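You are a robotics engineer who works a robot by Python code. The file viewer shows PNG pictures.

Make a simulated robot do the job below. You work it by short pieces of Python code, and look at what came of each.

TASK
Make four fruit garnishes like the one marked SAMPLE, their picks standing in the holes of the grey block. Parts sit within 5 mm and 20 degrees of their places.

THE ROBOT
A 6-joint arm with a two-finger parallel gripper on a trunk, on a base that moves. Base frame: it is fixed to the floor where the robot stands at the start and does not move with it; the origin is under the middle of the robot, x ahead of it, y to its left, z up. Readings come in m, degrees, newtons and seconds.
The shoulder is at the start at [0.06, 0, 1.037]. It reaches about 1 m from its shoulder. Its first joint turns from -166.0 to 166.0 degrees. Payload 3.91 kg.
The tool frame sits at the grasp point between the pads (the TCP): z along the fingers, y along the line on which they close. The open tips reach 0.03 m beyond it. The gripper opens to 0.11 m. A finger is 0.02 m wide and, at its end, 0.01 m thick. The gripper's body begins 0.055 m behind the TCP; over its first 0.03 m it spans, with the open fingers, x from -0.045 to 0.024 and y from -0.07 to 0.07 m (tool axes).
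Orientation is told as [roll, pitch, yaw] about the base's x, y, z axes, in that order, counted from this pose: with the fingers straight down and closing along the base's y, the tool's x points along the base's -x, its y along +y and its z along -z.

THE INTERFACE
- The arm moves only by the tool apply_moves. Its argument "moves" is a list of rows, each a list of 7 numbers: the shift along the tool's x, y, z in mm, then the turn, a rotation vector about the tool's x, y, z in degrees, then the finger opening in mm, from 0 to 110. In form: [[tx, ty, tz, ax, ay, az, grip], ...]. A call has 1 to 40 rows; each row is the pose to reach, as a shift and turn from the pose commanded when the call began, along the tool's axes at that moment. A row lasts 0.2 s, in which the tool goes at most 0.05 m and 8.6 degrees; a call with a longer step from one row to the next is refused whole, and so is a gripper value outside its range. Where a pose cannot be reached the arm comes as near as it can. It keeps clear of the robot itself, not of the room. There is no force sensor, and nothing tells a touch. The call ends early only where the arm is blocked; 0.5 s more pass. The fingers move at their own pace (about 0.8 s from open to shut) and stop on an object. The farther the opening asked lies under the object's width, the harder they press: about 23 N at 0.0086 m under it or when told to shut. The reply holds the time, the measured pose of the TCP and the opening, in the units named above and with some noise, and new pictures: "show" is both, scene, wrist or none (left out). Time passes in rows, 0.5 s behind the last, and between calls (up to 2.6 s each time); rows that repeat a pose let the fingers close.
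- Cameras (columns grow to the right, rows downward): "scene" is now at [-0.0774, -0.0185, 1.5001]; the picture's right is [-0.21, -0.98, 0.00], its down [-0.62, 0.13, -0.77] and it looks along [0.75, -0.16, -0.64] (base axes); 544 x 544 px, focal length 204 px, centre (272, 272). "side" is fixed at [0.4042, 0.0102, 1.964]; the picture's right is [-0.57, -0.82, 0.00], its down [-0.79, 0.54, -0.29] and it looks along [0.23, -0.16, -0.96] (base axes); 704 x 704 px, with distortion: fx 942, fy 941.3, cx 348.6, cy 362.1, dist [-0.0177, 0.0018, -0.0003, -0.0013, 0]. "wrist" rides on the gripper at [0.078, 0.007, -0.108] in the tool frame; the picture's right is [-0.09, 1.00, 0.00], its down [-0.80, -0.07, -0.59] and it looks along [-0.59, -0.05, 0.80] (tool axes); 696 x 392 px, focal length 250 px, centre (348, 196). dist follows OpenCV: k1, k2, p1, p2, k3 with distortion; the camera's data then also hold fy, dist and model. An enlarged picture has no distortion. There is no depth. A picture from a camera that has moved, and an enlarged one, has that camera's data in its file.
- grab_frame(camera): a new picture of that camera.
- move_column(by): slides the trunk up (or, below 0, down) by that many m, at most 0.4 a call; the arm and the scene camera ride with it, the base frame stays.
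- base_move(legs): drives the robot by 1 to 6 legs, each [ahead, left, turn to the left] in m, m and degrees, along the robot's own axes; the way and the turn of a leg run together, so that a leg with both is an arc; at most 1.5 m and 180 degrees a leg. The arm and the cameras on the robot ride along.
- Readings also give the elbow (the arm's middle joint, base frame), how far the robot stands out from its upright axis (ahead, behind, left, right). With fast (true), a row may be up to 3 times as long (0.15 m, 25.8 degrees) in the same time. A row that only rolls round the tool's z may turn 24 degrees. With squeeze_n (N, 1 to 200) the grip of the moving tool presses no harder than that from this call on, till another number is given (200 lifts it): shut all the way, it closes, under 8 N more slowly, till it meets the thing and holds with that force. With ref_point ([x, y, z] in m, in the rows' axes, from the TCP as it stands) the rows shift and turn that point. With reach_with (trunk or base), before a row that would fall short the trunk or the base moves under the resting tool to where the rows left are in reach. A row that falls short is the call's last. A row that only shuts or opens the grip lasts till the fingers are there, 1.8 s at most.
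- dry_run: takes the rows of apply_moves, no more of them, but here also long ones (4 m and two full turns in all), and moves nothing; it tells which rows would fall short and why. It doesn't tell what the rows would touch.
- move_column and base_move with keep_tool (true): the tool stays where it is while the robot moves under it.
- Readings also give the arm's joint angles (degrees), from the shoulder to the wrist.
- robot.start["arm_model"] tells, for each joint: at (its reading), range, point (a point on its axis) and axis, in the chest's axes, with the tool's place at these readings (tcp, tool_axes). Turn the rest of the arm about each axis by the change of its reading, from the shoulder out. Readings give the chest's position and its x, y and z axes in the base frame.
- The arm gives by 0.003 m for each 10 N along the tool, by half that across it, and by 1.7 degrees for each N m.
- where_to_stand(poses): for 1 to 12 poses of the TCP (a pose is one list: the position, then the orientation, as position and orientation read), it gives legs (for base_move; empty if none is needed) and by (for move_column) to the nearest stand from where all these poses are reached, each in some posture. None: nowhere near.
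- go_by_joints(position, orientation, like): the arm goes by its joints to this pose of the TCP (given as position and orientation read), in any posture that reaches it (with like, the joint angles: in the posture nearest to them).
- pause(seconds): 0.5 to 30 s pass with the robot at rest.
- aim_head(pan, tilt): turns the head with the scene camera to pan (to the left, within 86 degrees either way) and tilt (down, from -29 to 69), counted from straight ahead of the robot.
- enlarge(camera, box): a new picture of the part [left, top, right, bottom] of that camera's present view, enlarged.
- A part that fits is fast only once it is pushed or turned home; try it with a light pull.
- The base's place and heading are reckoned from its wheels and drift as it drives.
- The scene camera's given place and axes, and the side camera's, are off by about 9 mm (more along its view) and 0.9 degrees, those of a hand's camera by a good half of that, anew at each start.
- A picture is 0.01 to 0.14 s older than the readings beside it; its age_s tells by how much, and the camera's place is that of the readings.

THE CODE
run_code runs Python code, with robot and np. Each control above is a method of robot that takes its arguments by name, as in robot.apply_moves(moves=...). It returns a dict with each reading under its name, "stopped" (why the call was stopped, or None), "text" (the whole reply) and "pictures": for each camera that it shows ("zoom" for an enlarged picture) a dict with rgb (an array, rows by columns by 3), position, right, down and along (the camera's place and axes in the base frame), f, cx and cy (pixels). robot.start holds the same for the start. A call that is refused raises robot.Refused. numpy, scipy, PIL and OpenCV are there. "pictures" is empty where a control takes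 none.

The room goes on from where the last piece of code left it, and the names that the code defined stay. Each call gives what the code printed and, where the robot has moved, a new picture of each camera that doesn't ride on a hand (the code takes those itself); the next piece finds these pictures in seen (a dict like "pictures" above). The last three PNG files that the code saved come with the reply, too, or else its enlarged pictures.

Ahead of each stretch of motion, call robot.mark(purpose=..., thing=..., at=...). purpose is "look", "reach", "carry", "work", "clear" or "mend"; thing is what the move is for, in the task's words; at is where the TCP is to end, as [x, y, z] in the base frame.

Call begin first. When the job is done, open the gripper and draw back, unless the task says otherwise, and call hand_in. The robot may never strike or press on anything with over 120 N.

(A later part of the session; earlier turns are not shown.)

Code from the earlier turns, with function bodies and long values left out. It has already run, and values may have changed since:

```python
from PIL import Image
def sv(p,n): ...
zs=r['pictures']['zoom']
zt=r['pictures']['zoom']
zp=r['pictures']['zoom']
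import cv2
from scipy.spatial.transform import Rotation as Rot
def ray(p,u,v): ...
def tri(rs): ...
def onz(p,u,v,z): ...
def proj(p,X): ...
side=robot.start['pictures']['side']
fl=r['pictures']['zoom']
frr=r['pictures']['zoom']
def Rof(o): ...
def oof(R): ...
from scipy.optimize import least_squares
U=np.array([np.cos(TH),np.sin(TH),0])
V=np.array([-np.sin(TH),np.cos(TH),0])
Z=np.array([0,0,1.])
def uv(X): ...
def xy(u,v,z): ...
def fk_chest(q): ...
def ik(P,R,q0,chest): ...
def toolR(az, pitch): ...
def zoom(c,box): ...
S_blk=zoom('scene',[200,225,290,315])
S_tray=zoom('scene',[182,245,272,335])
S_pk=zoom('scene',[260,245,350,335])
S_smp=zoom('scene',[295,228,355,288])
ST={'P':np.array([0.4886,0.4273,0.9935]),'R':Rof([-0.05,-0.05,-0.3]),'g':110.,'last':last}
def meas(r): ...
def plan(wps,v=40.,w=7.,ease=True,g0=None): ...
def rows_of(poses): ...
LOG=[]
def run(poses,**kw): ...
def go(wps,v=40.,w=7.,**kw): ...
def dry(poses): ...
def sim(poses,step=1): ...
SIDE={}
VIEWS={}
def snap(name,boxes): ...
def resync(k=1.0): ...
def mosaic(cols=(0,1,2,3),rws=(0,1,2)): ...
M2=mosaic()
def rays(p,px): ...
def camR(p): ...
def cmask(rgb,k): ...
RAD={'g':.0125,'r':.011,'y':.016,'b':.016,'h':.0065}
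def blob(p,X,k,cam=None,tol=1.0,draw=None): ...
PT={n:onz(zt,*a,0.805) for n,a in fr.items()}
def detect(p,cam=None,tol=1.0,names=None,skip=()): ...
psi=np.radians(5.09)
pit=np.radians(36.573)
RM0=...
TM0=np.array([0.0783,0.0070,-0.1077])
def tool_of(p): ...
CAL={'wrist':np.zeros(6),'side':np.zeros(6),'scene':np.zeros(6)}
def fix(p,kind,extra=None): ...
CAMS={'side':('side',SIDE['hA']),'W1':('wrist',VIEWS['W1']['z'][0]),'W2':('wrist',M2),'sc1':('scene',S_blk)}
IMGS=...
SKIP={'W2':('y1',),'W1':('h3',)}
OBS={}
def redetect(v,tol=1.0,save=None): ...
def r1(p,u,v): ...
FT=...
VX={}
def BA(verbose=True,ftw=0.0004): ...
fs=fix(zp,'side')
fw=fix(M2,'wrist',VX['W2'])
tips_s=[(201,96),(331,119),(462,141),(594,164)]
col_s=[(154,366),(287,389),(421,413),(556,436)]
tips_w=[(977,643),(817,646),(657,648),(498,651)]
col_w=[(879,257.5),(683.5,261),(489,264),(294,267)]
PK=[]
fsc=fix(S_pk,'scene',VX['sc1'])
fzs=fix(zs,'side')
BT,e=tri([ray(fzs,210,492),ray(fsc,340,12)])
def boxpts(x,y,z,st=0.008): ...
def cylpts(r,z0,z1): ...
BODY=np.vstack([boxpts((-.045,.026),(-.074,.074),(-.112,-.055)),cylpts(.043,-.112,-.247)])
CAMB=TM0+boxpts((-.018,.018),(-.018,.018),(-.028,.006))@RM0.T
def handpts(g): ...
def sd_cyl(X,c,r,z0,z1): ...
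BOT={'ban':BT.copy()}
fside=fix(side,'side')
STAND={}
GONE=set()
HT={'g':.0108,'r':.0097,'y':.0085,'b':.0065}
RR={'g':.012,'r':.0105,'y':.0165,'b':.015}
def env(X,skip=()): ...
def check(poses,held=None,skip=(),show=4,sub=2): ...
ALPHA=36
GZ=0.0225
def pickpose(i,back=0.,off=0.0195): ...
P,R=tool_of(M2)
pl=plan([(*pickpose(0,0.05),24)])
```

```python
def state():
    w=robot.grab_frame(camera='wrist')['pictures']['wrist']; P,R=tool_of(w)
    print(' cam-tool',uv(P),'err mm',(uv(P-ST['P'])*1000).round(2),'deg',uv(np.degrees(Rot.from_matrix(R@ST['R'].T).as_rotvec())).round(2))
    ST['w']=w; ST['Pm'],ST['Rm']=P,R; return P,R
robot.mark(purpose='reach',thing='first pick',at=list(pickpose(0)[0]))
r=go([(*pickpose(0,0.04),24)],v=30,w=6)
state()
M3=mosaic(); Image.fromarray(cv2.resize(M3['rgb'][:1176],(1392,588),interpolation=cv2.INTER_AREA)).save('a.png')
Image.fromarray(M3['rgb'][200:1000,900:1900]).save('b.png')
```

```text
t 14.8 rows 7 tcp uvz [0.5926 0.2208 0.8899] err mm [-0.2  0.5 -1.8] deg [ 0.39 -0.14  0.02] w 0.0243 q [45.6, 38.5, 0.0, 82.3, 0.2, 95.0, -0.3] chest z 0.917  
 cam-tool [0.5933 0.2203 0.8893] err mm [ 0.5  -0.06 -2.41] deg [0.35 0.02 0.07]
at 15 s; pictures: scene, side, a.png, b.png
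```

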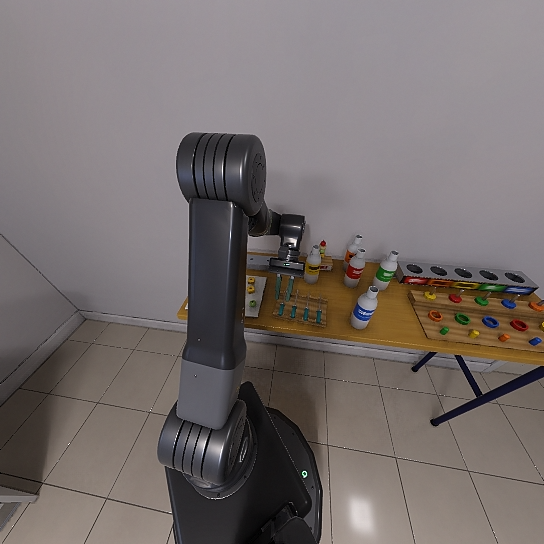

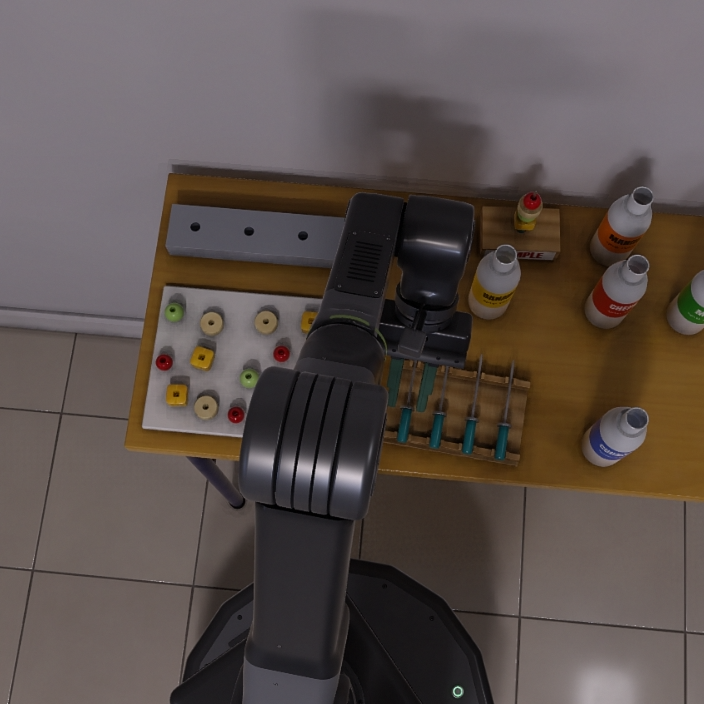

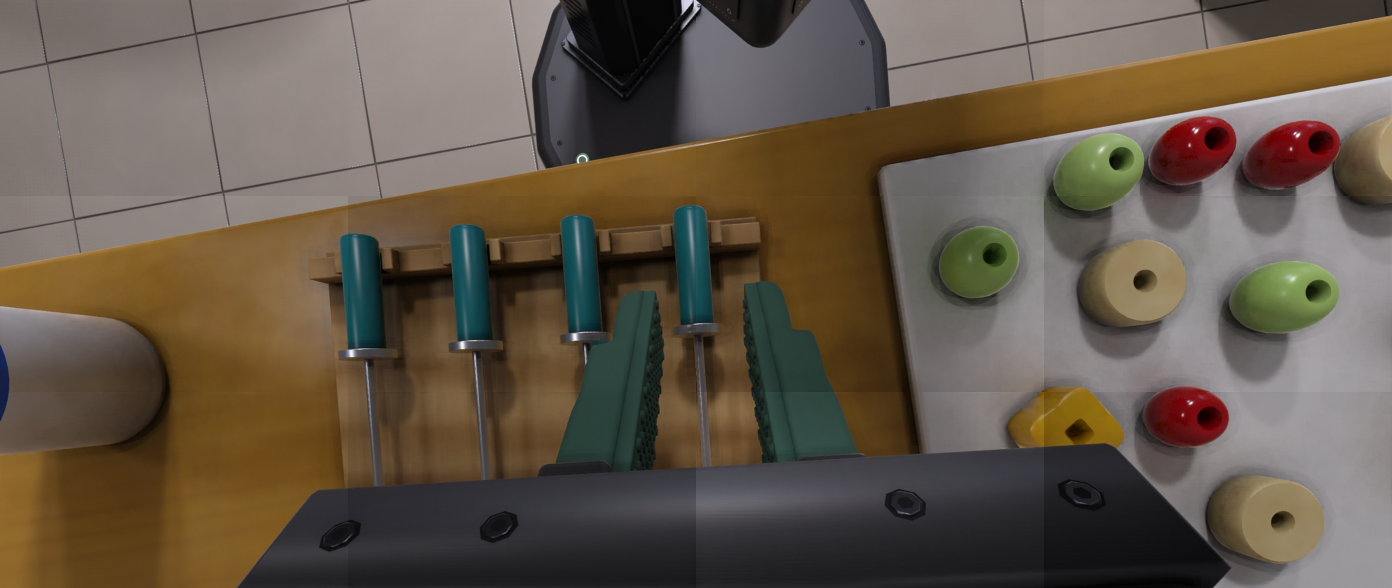

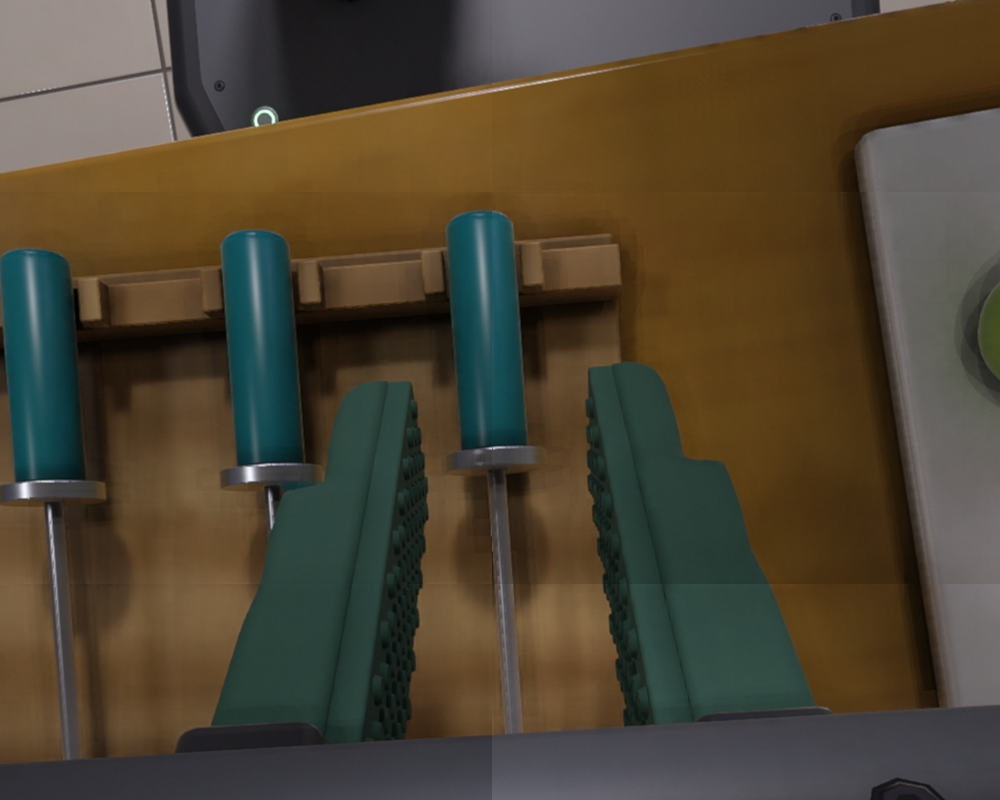

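```python
state(); print(ST['w']['position']-M3['position'])
CAMS['W3']=('wrist',M3); IMGS['W3']=[M3]; SKIP['W3']=('y3','y1')
ims=redetect('W3',0.6)
FT+=[(r1(M3,900+411.5,200+381.5),[.01,-.012,.03]),(r1(M3,900+588.5,200+367.5),[.01,.012,.03])]
RAD['c']=.009;RAD['p']=.002
def addpt(n,v,p,u,w,X0=None):
    EXTRA.setdefault(v,{})[n]=(r1(p,u,w),0,p['f'])
    if X0 is not None: PT[n]=X0
EXTRA={}
for i in range(4):
    addpt('c%d'%i,'side',zp,*col_s[i],PK[i][1].copy()); addpt('c%d'%i,'W2',M2,*col_w[i])
    addpt('p%d'%i,'side',zp,*tips_s[i],PK[i][0].copy()); addpt('p%d'%i,'W2',M2,*tips_w[i])
addpt('c0','W3',M3,900+494.5,200+460.5); addpt('c1','W3',M3,900+272,200+477); addpt('c2','W3',M3,900+52,200+492)
def merge():
    for v in EXTRA: OBS[v].update(EXTRA[v])
_det=detect
def detect(p,cam=None,tol=1.0,names=None,skip=()): return _det(p,cam,tol,[n for n in PT if n[0] in 'gbryh' and n not in GONE],skip)
merge(); BA()
for n in sorted(PT): print(n,uv(PT[n]))
Image.fromarray(ims[0][150:1150,1700:2784]).save('a.png')
Image.fromarray(M3['rgb'][380:780,560:1560]).resize((1500,600),Image.BICUBIC).save('b.png')
```

```text
cam-tool [0.5933 0.2203 0.8893] err mm [ 0.5  -0.06 -2.41] deg [0.35 0.02 0.07]
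[0. 0. 0.]
W3 {'b2': 28.8, 'r2': 20.3, 'g2': 23.5, 'b3': 29.3, 'r3': 20.2, 'r4': 20.1, 'g3': 23.7, 'g4': 23.6}
side rms mm 0.08 worst c3 0.16 vx 
W1 rms mm 0.16 worst y3 0.31 vx [ 0.23 -0.3   0.05  0.03  0.04 -0.  ]
W2 rms mm 0.14 worst b3 0.33 vx [-0.61  0.24  0.15 -0.03 -0.15  0.04]
sc1 rms mm 0.11 worst y1 0.23 vx [-0.02 -0.06  0.09  0.   -0.    0.  ]
W3 rms mm 0.15 worst b2 0.29 vx [ 0.13 -0.09 -0.24  0.    0.03 -0.03]
ft mm [0.13 0.26 0.06 0.14 0.1  0.13 0.06 0.11 0.13] fo [-0.3475  0.711   0.3826]
wrist [-2.82  1.8   7.14 -0.62  0.37 -0.21]
side [ 5.37  6.56 -3.1  -0.07 -0.42  0.77]
scene [-2.48 -9.64 15.18  0.22 -0.06  0.1 ]
sd wrist [0.27 0.48 0.74 0.17 0.09 0.11] sd pt [0.53 0.49 1.06]
b1 [0.6702 0.4739 0.8324]
b2 [0.6767 0.405  0.8323]
b3 [0.5874 0.3734 0.8325]
b4 [0.5608 0.4682 0.8324]
c0 [0.5763 0.22   0.8384]
c1 [0.5721 0.1804 0.8388]
c2 [0.5677 0.1405 0.8386]
c3 [0.5635 0.1005 0.8384]
g1 [0.6806 0.5228 0.837 ]
g2 [0.6008 0.418  0.837 ]
g3 [0.5476 0.3646 0.8368]
g4 [0.5703 0.3204 0.8367]
h1 [0.7949 0.5077 0.8487]
h2 [0.7936 0.4376 0.8487]
h3 [0.7924 0.3677 0.8487]
h4 [0.7912 0.2977 0.8487]
p0 [0.6613 0.2108 0.8387]
p1 [0.6568 0.1712 0.8392]
p2 [0.6526 0.1314 0.8392]
p3 [0.6484 0.0915 0.839 ]
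r1 [0.6141 0.5272 0.8358]
r2 [0.6358 0.3814 0.8358]
r3 [0.5535 0.4297 0.8357]
r4 [0.5459 0.3981 0.8358]
y1 [0.6798 0.3474 0.8346]
y2 [0.6227 0.4797 0.8345]
y3 [0.6341 0.3407 0.8346]
y4 [0.5731 0.5057 0.8345]
at 15 s; pictures: a.png, b.png
```

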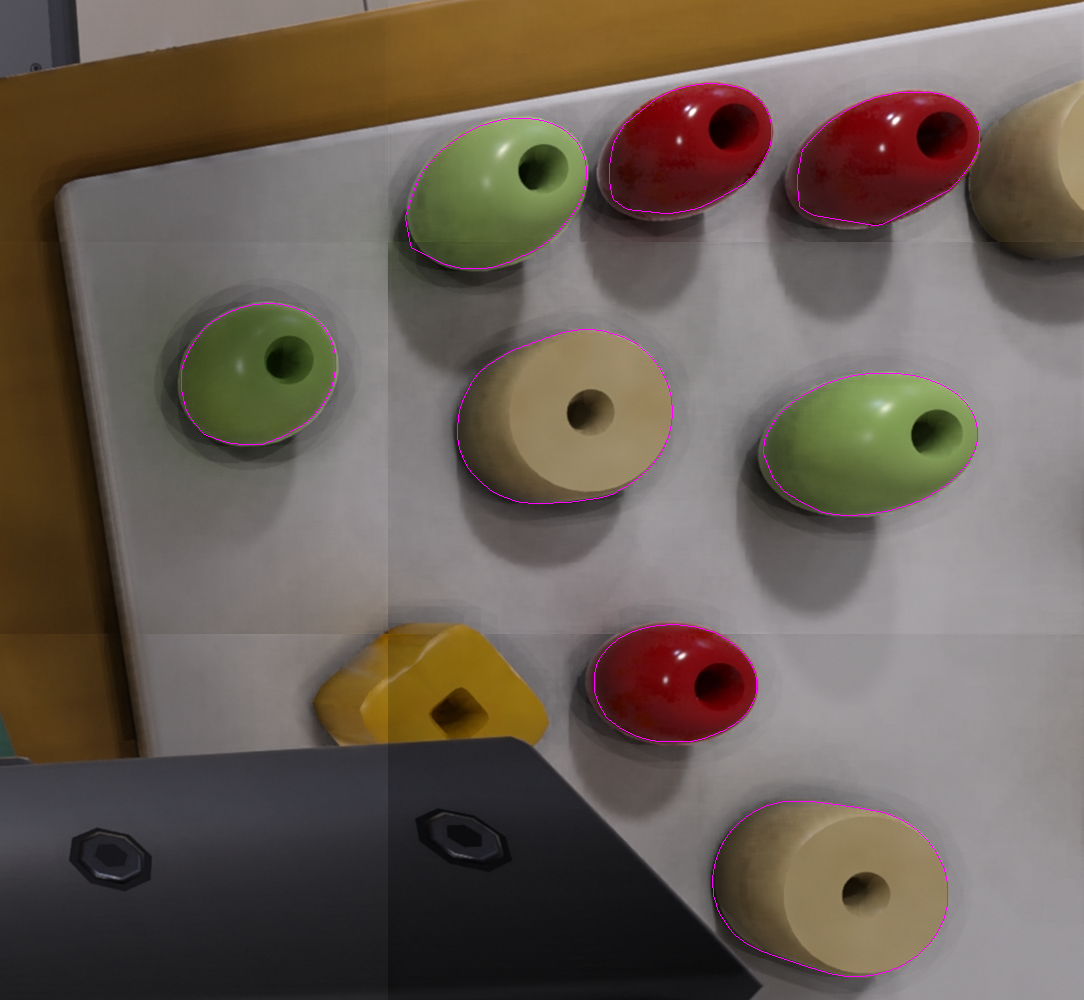

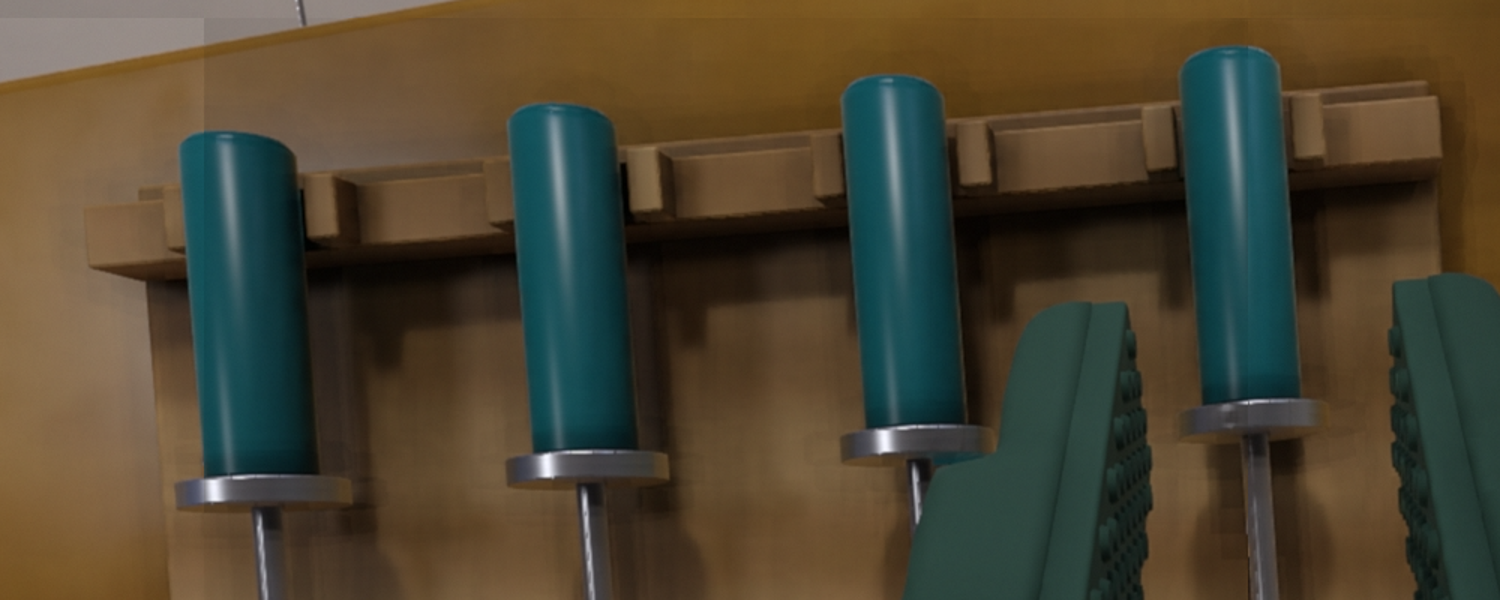

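```python
f3=fix(M3,'wrist',VX['W3']); fs=fix(zp,'side'); fw=fix(M2,'wrist',VX['W2'])
def cr(u,v): return 560+u/1.5,380+v/1.5
PK=[]
for i in range(4):
    T,C=PT['p%d'%i].copy(),PT['c%d'%i].copy(); T[2]=C[2]=0.8387; d=(T-C)/np.linalg.norm(T-C); PK.append((T,C,d)); print(np.degrees(np.arctan2(d[1],d[0])),np.linalg.norm(T-C))
d=PK[0][2]; C=PK[0][1]; l=np.cross(Z,d)
def loc(X): return (np.array([(X-C)@d,(X-C)@l,X[2]-C[2]])*1000).round(1)
A=onz(f3,*cr(89,267),0.8327); print('rail corner',loc(A))
for z in (0.820,0.822,0.824,0.826): print(z,loc(onz(f3,*cr(147,281),z)),loc(onz(f3,*cr(1438,180),z)))
print('rail L',loc(onz(f3,*cr(1442,157),0.8327)),loc(onz(f3,*cr(1438,97),0.8327)),'peg',loc(onz(f3,*cr(1322,158),0.8387)))
# handle model fit on teal silhouettes
def raysdf(o,D,E,d,L,r,rc):
    t0=((E+d*L/2-o)@D.T); ts=t0[:,None]+np.linspace(-.035,.035,281)[None]
    X=o+D[:,None,:]*ts[...,None]-E; a=X@d; rho=np.linalg.norm(X-a[...,None]*d,axis=2)
    q1=rho-(r-rc); q2=np.maximum(rc-a,a-L)
    s=np.hypot(np.maximum(q1,0),np.maximum(q2,0))+np.minimum(np.maximum(q1,q2),0)-rc
    j=s.argmin(1); k=np.arange(len(j)); return s[k,j],a[k,j]
def teal_edge(p,cam,X,rad=0.04):
    c=proj(cam,X); m=int(rad*p['f']/((X-cam['position'])@cam['along'])); H,W=p['rgb'].shape[:2]
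    x0,y0,x1,y1=max(0,int(c[0]-m)),max(0,int(c[1]-m)),min(W,int(c[0]+m)),min(H,int(c[1]+m))
    sub=cv2.resize(p['rgb'][y0:y1,x0:x1],None,fx=2,fy=2,interpolation=cv2.INTER_CUBIC); mk=cmask(sub,'t').astype(np.uint8)
    mk=cv2.morphologyEx(mk,cv2.MORPH_CLOSE,np.ones((5,5),np.uint8)); mk=cv2.morphologyEx(mk,cv2.MORPH_OPEN,np.ones((5,5),np.uint8))
    cs,_=cv2.findContours(mk,cv2.RETR_EXTERNAL,cv2.CHAIN_APPROX_NONE); cs=[k for k in cs if cv2.contourArea(k)>200]
    cc=((c[0]-x0)*2,(c[1]-y0)*2); k=max(cs,key=lambda k:cv2.pointPolygonTest(k,cc,True))[:,0,:].astype(float)
    k=k[::max(1,len(k)//160)]; px=(k+.5)/2-.5+[x0,y0]
    return rays(p,px)@camR(cam).T,px
for i in range(4):
    T,C_,d_=PK[i]; vs=[(f3,teal_edge(M3,f3,C_-d_*.022)[0]),(fs,teal_edge(zp,fs,C_-d_*.022)[0])]
    if i<2: vs.append((fw,teal_edge(M2,fw,C_-d_*.022)[0]))
    keep=[]
    for cam,D in vs:
        s,a=raysdf(cam['position'],D,C_-d_*.0445,d_,.05,.006,.0015); keep.append((a<.034)&(np.abs(s)<.002))
    def f(x):
        E=C_-d_*x[0]+l*x[1]+Z*x[2]; dd=T-E; dd/=np.linalg.norm(dd)
        return np.concatenate([raysdf(cam['position'],D[k],E,dd,.05,x[3],x[4])[0] for (cam,D),k in zip(vs,keep)])*1000
    s=least_squares(f,[.0445,0,0,.006,.0015],loss='soft_l1',f_scale=.15,x_scale=.001,diff_step=None); print(i,(s.x*1000).round(2),np.sqrt(np.mean(s.fun**2)).round(2))
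```

```text
-45.70395005082313 0.08548258979114864
-45.68547390095487 0.08525838942380101
-45.59253622447439 0.08537345023550988
-45.51764408087603 0.08531053785482451
rail corner [ -30.3 -144.3   -6. ]
0.82 [ -31.2 -146.9  -18.7] [-31.2  25.5 -18.7]
0.822 [ -30.7 -145.3  -16.7] [-30.7  25.3 -16.7]
0.824 [ -30.2 -143.7  -14.7] [-30.2  25.1 -14.7]
0.826 [ -29.7 -142.2  -12.7] [-29.7  24.9 -12.7]
rail L [-30.7  24.9  -6. ] [-37.9  24.8  -6. ] peg [-30.   10.2   0. ]
0 [42.74 -0.03 -0.41  5.65  2.57] 0.13
1 [42.42 -0.2  -0.19  5.63  1.75] 0.17
2 [42.88 -0.04 -0.23  5.7   2.79] 0.15
3 [42.51  0.34 -0.04  5.65  1.75] 0.25
at 15 s; pictures: none, as the robot has not moved
```

```python
P1,R1,r_=LOG[0]; Pm,Rm=meas(r_); P1n=P1+.8*(Pm-P1); R1n=Rot.from_rotvec(.8*Rot.from_matrix(Rm@R1.T).as_rotvec()).as_matrix()@R1
GR=R1n@R1.T; P0=np.array([0.4886,0.4273,0.9935]); R0_=Rof([-0.05,-0.05,-0.3])
HIST=[[GR@(P0-P1)+P1n,GR@R0_,P0,R0_],[P1n,R1n,*tool_of(VIEWS['W1']['full'])],[LOG[1][0],LOG[1][1],*tool_of(M2)],[LOG[2][0],LOG[2][1],*tool_of(M3)]]
def refit(n=12,show=True):
    c=ST['P'].copy(); H=HIST[-n:]
    def res(x):
        Rd=Rot.from_rotvec(x[3:]).as_matrix()
        return np.array([np.r_[uv(h[2]-(Rd@(h[0]-c)+c+x[:3]))*1000,uv(np.degrees(Rot.from_matrix(h[3]@(Rd@h[1]).T).as_rotvec()))] for h in H])
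    s=least_squares(lambda x:(res(x)/[.7,.7,.7,.3,.3,.3]).ravel(),np.zeros(6),x_scale=.001); x=s.x
    if show: print('D',uv(x[:3]*1000).round(2),uv(np.degrees(x[3:])).round(2)); print(res(x).round(2))
    Rd=Rot.from_rotvec(x[3:]).as_matrix()
    for h in HIST: h[0]=Rd@(h[0]-c)+c+x[:3]; h[1]=Rd@h[1]
    ST['P']=c+x[:3]; ST['R']=Rd@ST['R']
refit()
```

```text
D [ 0.02  0.58 -1.51] [ 0.31 -0.1   0.12]
[[-1.16  0.5   0.03 -0.07 -0.14 -0.12]
 [ 0.89 -0.54 -0.04 -0.34  0.22 -0.13]
 [-0.21  0.68  0.91  0.21  0.01  0.16]
 [ 0.48 -0.64 -0.9   0.04  0.12 -0.05]]
at 15 s; pictures: none, as the robot has not moved
```

```python
GZ=0.0262; OFF=0.0202
def mv(poses,**kw):
    r=run(poses,**kw); P,R=state(); HIST.append([ST['P'].copy(),ST['R'].copy(),P,R]); return r
def err(): return ST['Pm']-ST['P']
Pg,Rg=pickpose(0,0,OFF); Pg=Pg-Z*0.0002
e=err(); print(uv(e))
pl=plan([(Pg-e*0.7,Rg,23)],v=16); 
r=mv(pl)
def pick_local(i):
    T,C,d=PK[i]; G=ST['Pm']+ST['Rm'][:,2]*GZ; l=np.cross(Z,d)
    print('grasp pt rel collar (along,left,up)',(np.array([(G-C)@d,(G-C)@l,(G-C)[2]])*1000).round(2),'pick dir in tool',ST['Rm'].T@d)
pick_local(0)
a=zoom('wrist',[266,90,440,188]); sv(a,'a.png')
b=zoom('side',[350,345,470,465]); sv(b,'b.png')
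c=zoom('scene',[262,275,312,325]); sv(c,'c.png')
```

```text
[ 0.0005 -0.0006 -0.0009]
t 15.8 rows 4 tcp uvz [0.5699 0.2192 0.862 ] err mm [-1.2 -1.8  1.7] deg [-0.09 -0.09 -0.14] w 0.0241 q [45.8, 38.9, 0.0, 87.7, -0.2, 89.2, -0.1] chest z 0.917  
 cam-tool [0.5707 0.221  0.8615] err mm [-0.5  -0.02  1.22] deg [-0.03  0.04 -0.03]
grasp pt rel collar (along,left,up) [-21.09   0.33   1.66] pick dir in tool [-0.8087  0.0005 -0.5883]
at 16 s; pictures: scene, side, a.png, b.png, c.png
```

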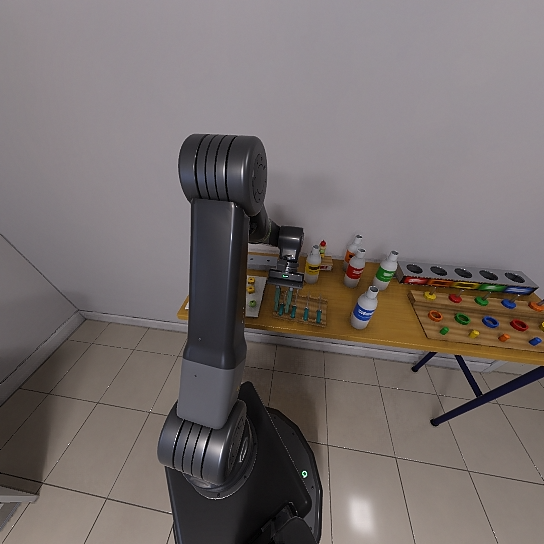

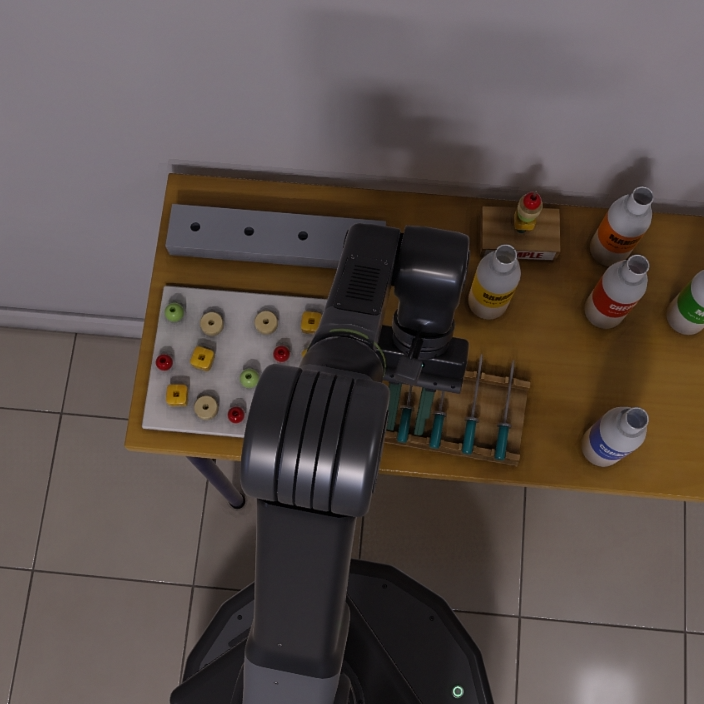

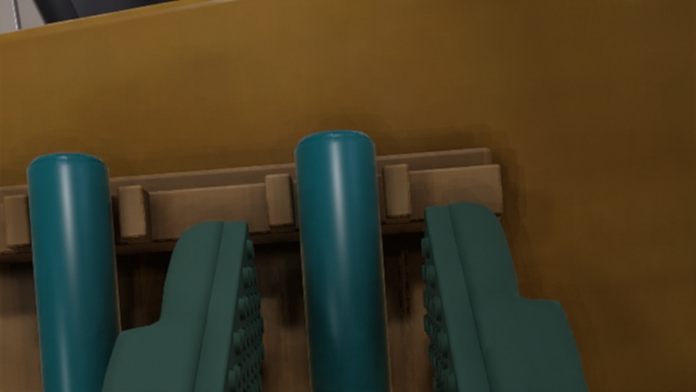

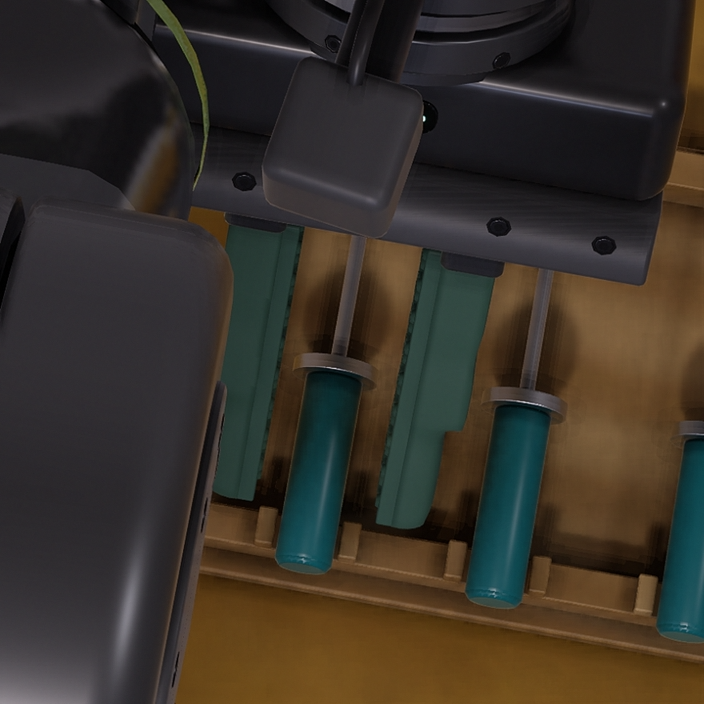

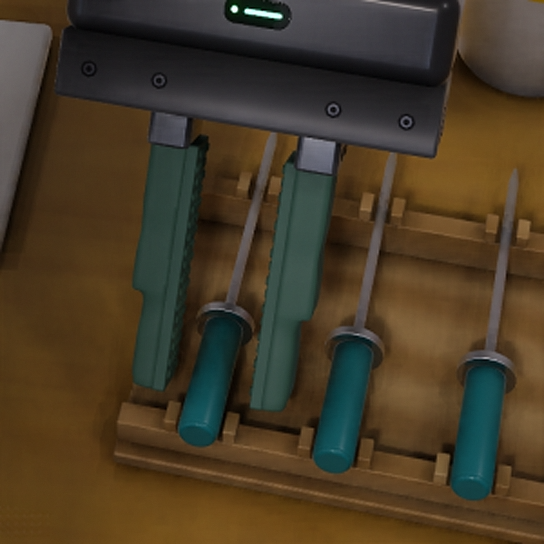

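```python
P=ST['P']+(Pg-ST['Pm'])
r=mv([(P,ST['R'],23),(P,ST['R'],0)],squeeze_n=20)
pick_local(0)
GR0=(ST['Pm'].copy(),ST['Rm'].copy())
a=zoom('wrist',[266,90,440,188]); sv(a,'a.png')
b=zoom('side',[350,345,470,465]); sv(b,'b.png')
```

```text
t 17.1 rows 2 tcp uvz [0.5718 0.2199 0.8589] err mm [-0.2 -0.6  0.4] deg [-0.15  0.12  0.02] w 0.0105 q [45.8, 39.4, 0.0, 87.5, -0.2, 89.1, -0.2] chest z 0.917  
 cam-tool [0.5715 0.22   0.8578] err mm [-0.51 -0.58 -0.72] deg [-0.07  0.18  0.08]
grasp pt rel collar (along,left,up) [-20.22  -0.62  -2.09] pick dir in tool [-0.8073 -0.0013 -0.5901]
at 17 s; pictures: scene, side, a.png, b.png
```

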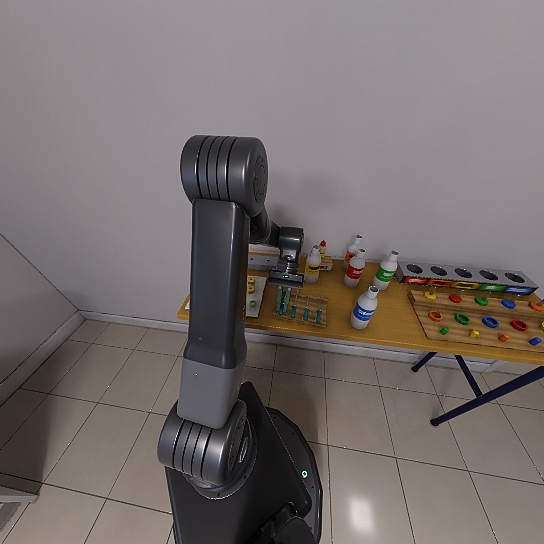

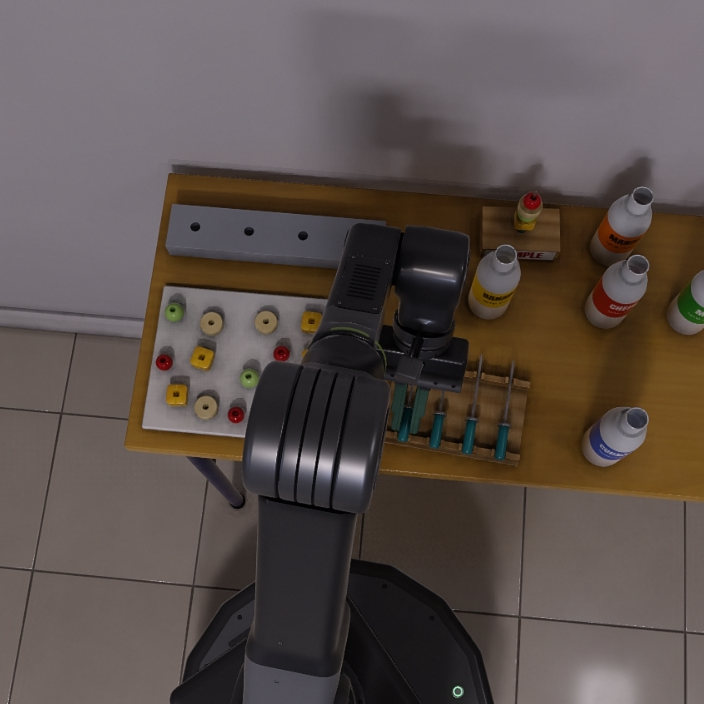

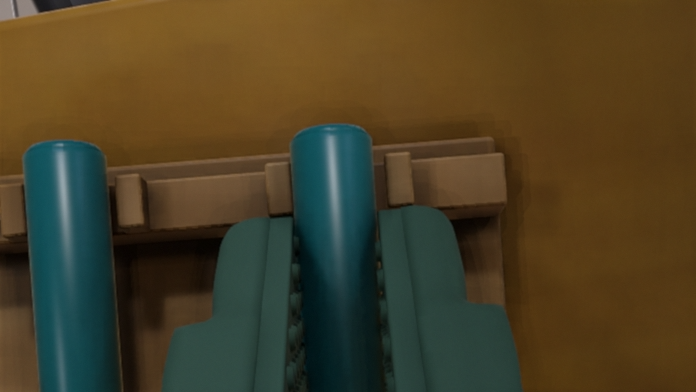

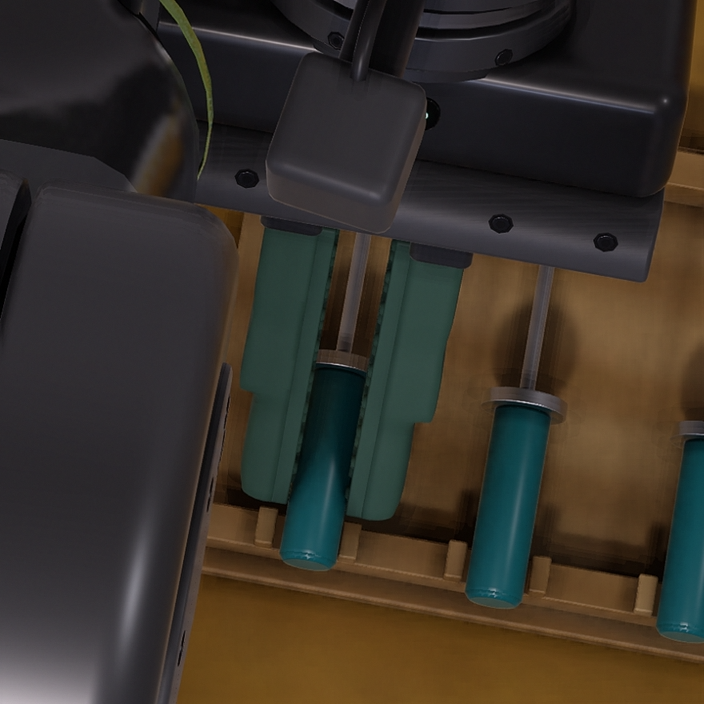

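```python
state()
print(LOG[-2][2]['text']); print(LOG[-1][2]['text'])
T,C,d=PK[0]
def inhand(i,Pm,Rm):
    T,C,d=PK[i]; E=Rm.T@(C-d*.043-Pm); dd=Rm.T@d; E[1]=0; dd[1]=0; return E,dd/np.linalg.norm(dd)
E_t,d_t=inhand(0,*GR0); print(E_t,d_t)
def heldpts(E,d): 
    a=np.cross(d,[0,1,0]); return np.array([E+d*s+r*(np.cos(t)*a+np.sin(t)*np.array([0,1,0])) for s,r in [(0,.006),(.02,.006),(.043,.009),(.07,.002),(.1,.002),(.128,.001)] for t in np.linspace(0,6.28,8,endpoint=False)])
def holepose(h,az,up,E,d):
    R=toolR(az,ALPHA); w=R@d; ax=np.cross(w,Z); R=Rot.from_rotvec(ax/np.linalg.norm(ax)*np.arcsin(np.linalg.norm(ax))).as_matrix()@R
    return PT[h]+Z*up-R@E,R
def about(G,R): return G-R[:,2]*GZ,R
def carry_pick(h,az,E,d,up=0.006):
    Ph,Rh=holepose(h,az,up,E,d); G0=ST['P']+ST['R'][:,2]*GZ; Gh=Ph+Rh[:,2]*GZ; a0=oof(ST['R'])[2]
    u0,uh=uv(G0),uv(Gh)
    mid=xy(u0[0]*.7+uh[0]*.3,u0[1]*.35+uh[1]*.65,0.925)
    return plan([(ST['P']+Z*0.03,ST['R'],0,20),(*about(mid,toolR(a0*.45+az*.55,88)),0),(Ph+Z*0.035,Rh,0),(Ph,Rh,0,18)],v=40,w=7)
for az in (-75,-85,-95):
    pl=carry_pick('h4',az,E_t,d_t); print(az,len(pl)); check(pl,heldpts(E_t,d_t),show=7)
pl=carry_pick('h4',-85,E_t,d_t); sim(pl,2); dry(pl)
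```

```text
cam-tool [0.5715 0.22   0.8578] err mm [-0.51 -0.58 -0.72] deg [-0.07  0.18  0.08]
time: 15.8
position: [0.5792, -0.1934, 0.862]
orientation: [-0.1, 35.9, -45.9]
width: 0.0241
joint angles: [45.8, 38.9, 0.0, 87.7, -0.2, 89.2, -0.1]
elbow: [0.5297, -0.0436, 1.2871]
joints allow a turn about the tool's z of: [170.0, -170.0]
trunk travel left (down, up): [-0.332, 0.208]
robot x, y, heading: [0.3087, 0.1212, -0.1]
stands out: [0.461, 0.28, 0.28, 0.459]
chest position: [0.3095, 0.1189, 0.917]
chest axes: [[1.0, -0.0038, -0.0006], [0.0038, 1.0, 0.0013], [0.0006, -0.0013, 1.0]]
head pan, tilt: [-31.9, 42.0]
time: 17.1
position: [0.5811, -0.194, 0.8589]
orientation: [-0.2, 36.1, -45.8]
width: 0.0105
joint angles: [45.8, 39.4, 0.0, 87.5, -0.2, 89.1, -0.2]
elbow: [0.5315, -0.0472, 1.2808]
joints allow a turn about the tool's z of: [170.0, -170.0]
trunk travel left (down, up): [-0.332, 0.208]
robot x, y, heading: [0.3087, 0.1212, -0.1]
stands out: [0.462, 0.28, 0.28, 0.46]
chest position: [0.3095, 0.1189, 0.917]
chest axes: [[1.0, -0.0038, -0.0006], [0.0038, 1.0, 0.0013], [0.0006, -0.0013, 1.0]]
head pan, tilt: [-31.9, 42.0]
[0.0196 0.     0.038 ] [-0.8073  0.     -0.5901]
-75 18
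clear: [(('held', 'block'), 6.0, 17), (('fing', 'table'), 11.4, 0), (('held', 'table'), 13.5, 0), (('fing', 'block'), 18.5, 17), (('cam', 'r2'), 28.6, 17), (('cam', 'y1'), 34.2, 17), (('cam', 'b2'), 36.3, 17)]
q end [  31.   36.    0.  107. -101.   35.  134.] max step [ 2.6  4.2  0.   2.  18.3  7.  18.6] min|j6| 32.0
-85 19
clear: [(('held', 'block'), 6.0, 18), (('fing', 'table'), 11.2, 0), (('held', 'table'), 13.3, 0), (('fing', 'block'), 18.5, 18), (('cam', 'b2'), 35.2, 18), (('body', 'ban'), 39.0, 0), (('cam', 'b1'), 41.6, 18)]
q end [ 26.  38.   0. 103. -87.  44. 129.] max step [ 2.9  3.9  0.   2.  12.8  6.2 13.9] min|j6| 41.0
-95 20
clear: [(('held', 'block'), 6.0, 19), (('fing', 'table'), 11.1, 0), (('held', 'table'), 13.2, 0), (('fing', 'block'), 18.5, 19), (('cam', 'b2'), 36.4, 19), (('body', 'ban'), 39.0, 0), (('cam', 'b1'), 39.8, 19)]
q end [ 23.  41.   0.  98. -75.  53. 127.] max step [ 3.1  3.5  0.   1.6  9.6  5.5 11.2] min|j6| 49.0
0 [0.572  0.2205 0.8703] [46. 38.  0. 87. -0. 91. -0.] 0.0
2 [0.5741 0.223  0.9026] [46. 33.  0. 88.  1. 90.  3.] 0.0
4 [0.5881 0.2386 0.9287] [44. 26.  0. 89.  2. 83. 12.] 0.0
6 [0.61   0.2592 0.9468] [40. 21.  0. 91.  1. 74. 22.] 0.0
8 [0.6349 0.2745 0.9511] [36. 19.  0. 95. -4. 62. 34.] 0.0
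10 [0.6775 0.288  0.9488] [ 31.  21.   0.  97. -18.  51.  52.] 0.0
12 [0.7281 0.3005 0.9436] [ 27.  26.   0.  98. -38.  43.  76.] 0.0
14 [0.7674 0.3091 0.9356] [ 26.  31.   0.  99. -64.  41. 103.] 0.0
16 [0.7779 0.3113 0.922 ] [ 26.  35.   0. 102. -82.  45. 123.] 0.0
18 [0.7779 0.3113 0.8929] [ 26.  38.   0. 103. -87.  44. 129.] 0.0
every row is in reach
at 17 s; pictures: scene, side
```

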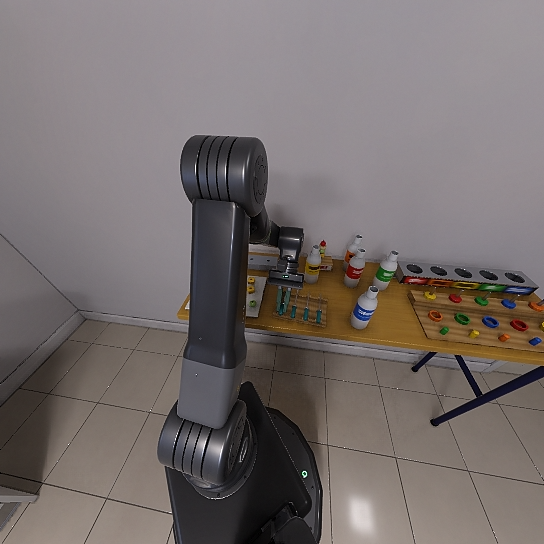

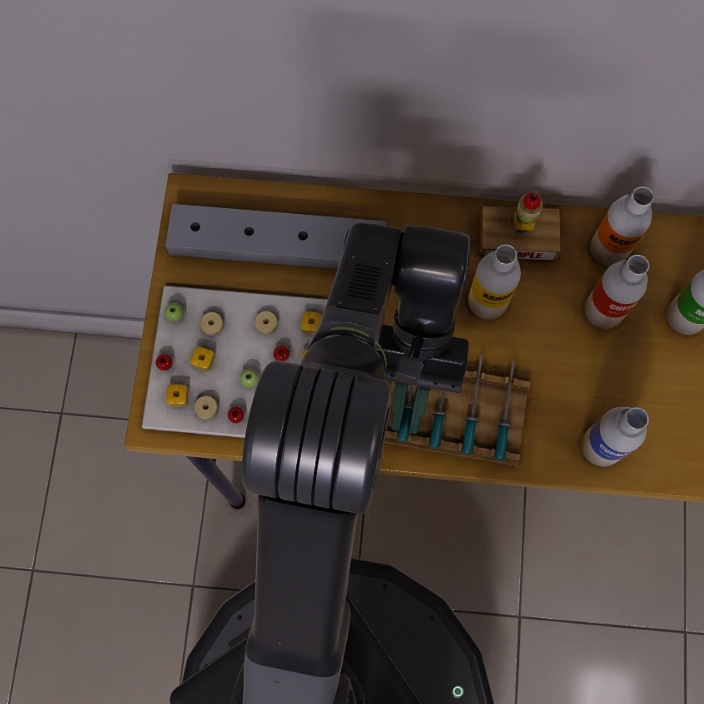

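```python
def soft(pl,fr=(0.6,0.93)):
    a=pl[-2] if len(pl)>1 else (ST['P'],ST['R'],ST['g']); b=pl[-1]; rv=Rot.from_matrix(a[1].T@b[1]).as_rotvec()
    return pl[:-1]+[(a[0]+t*(b[0]-a[0]),a[1]@Rot.from_rotvec(rv*t).as_matrix(),b[2]) for t in fr]+[b]
robot.mark(purpose='carry',thing='first pick',at=list(holepose('h4',-85,-0.010,E_t,d_t)[0]))
r=mv(soft(pl))
M4=mosaic(); Image.fromarray(cv2.resize(M4['rgb'][:1176],(1392,588),interpolation=cv2.INTER_AREA)).save('a.png')
def zoom_at(c,X,half):
    p=fix(robot.grab_frame(camera=c)['pictures'][c],c); u,v=proj(p,X)
    if c=='wrist': return zoom(c,[round(u-58*half),round(v-33*half),round(u+58*half),round(v+33*half)])
    return zoom(c,[round(u-half),round(v-half),round(u+half),round(v+half)])
s4=zoom_at('side',PT['h4']+Z*.05,60); sv(s4,'b.png')
c4=zoom_at('scene',PT['h4']+Z*.05,32); sv(c4,'c.png')
```

```text
t 21.4 rows 21 tcp uvz [0.7775 0.3109 0.8923] err mm [-0.3 -0.4 -0.6] deg [-0.18  0.23 -0.  ] w 0.0105 q [26.3, 38.1, 0.0, 103.0, -86.5, 43.6, 128.9] chest z 0.917  
 cam-tool [0.7773 0.3105 0.8926] err mm [-0.59 -0.79 -0.37] deg [-0.06  0.31  0.1 ]
at 21 s; pictures: scene, side, a.png, b.png, c.png
```

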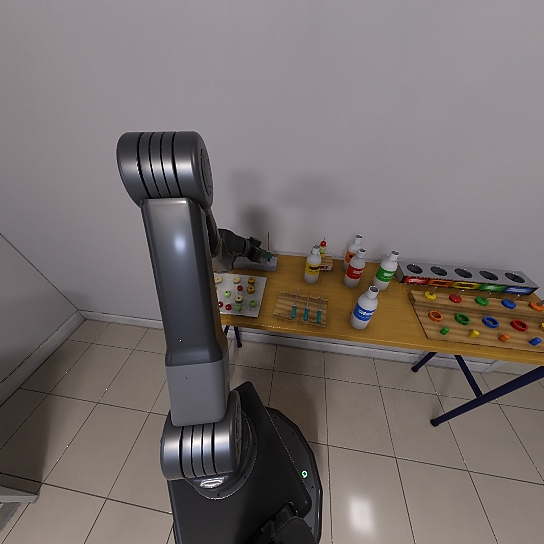

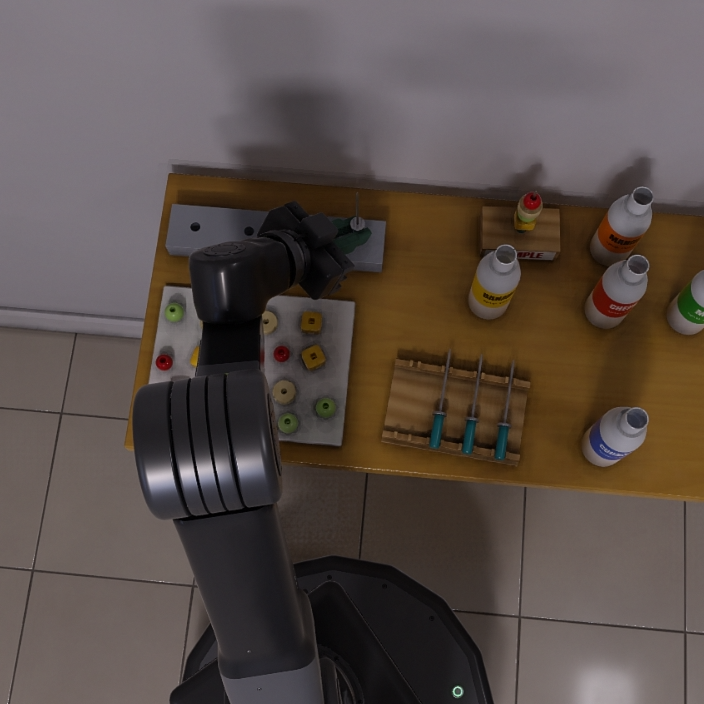

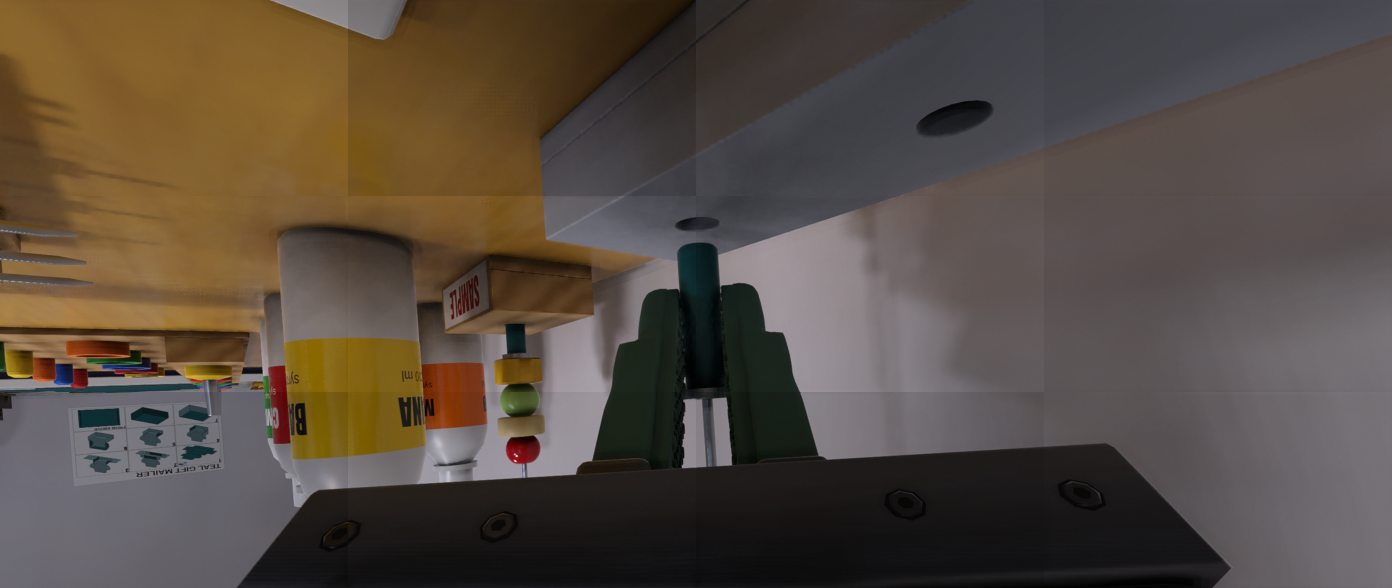

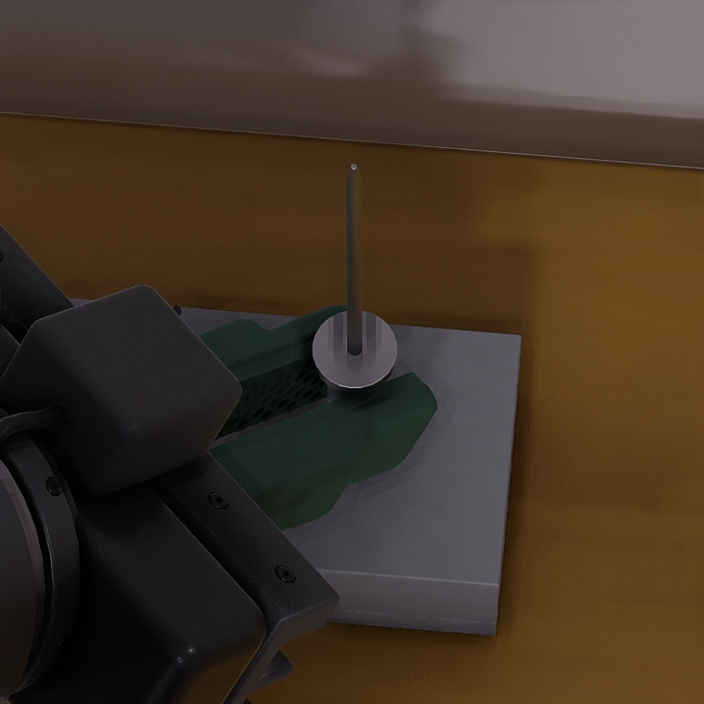

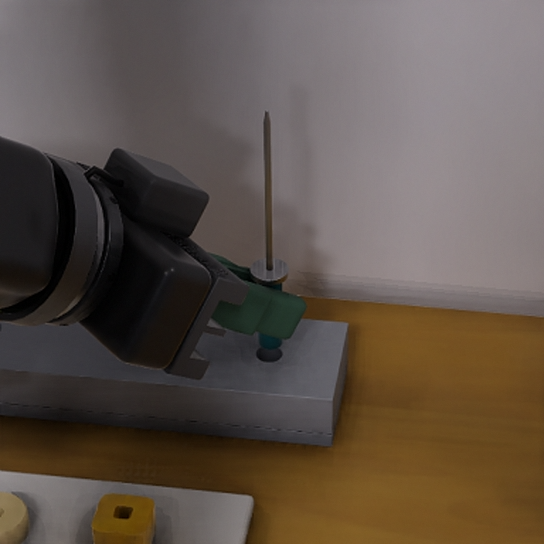

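```python
w4=zoom('wrist',[291,90,407,156]); 
wsm=zoom('wrist',[180,150,340,240]); 
Image.fromarray(np.vstack([w4['rgb'],wsm['rgb'][::-1,::-1]])).save('a.png')
Image.fromarray(s4['rgb'][140:420,280:430]).resize((450,840),Image.BICUBIC).save('b.png')
Image.fromarray(c4['rgb'][95:375,200:350]).resize((450,840),Image.BICUBIC).save('c.png')
print(c4['position'],S_blk['position'],c4['along'],S_blk['along'])
for nm,p,k in (('w',w4,'wrist'),('s',s4,'side'),('c',c4,'scene')):
    q=fix(p,k); E=ST['Pm']+ST['Rm']@E_t; dd=ST['Rm']@d_t
    print(nm,'hole',proj(q,PT['h4']).round(1),'end',proj(q,E).round(1),'collar top',proj(q,E+dd*.0445).round(1),'tip',proj(q,E+dd*.1284).round(1))
```

```text
[0.2199 0.0708 1.3766] [0.2181 0.0729 1.3766] [ 0.6287 -0.3949 -0.6699] [ 0.6297 -0.3959 -0.6684]
w hole [352.6 132.2] end [344.8 190.6] collar top [375.7 646.7] tip [ 433.  1494.2]
s hole [352.1 446.9] end [355.4 440. ] collar top [355.  352.6] tip [353.9 169. ]
c hole [269.4 353.6] end [270.6 345.7] collar top [269.4 270.1] tip [266.8 111.5]
at 21 s; pictures: a.png, b.png, c.png
```

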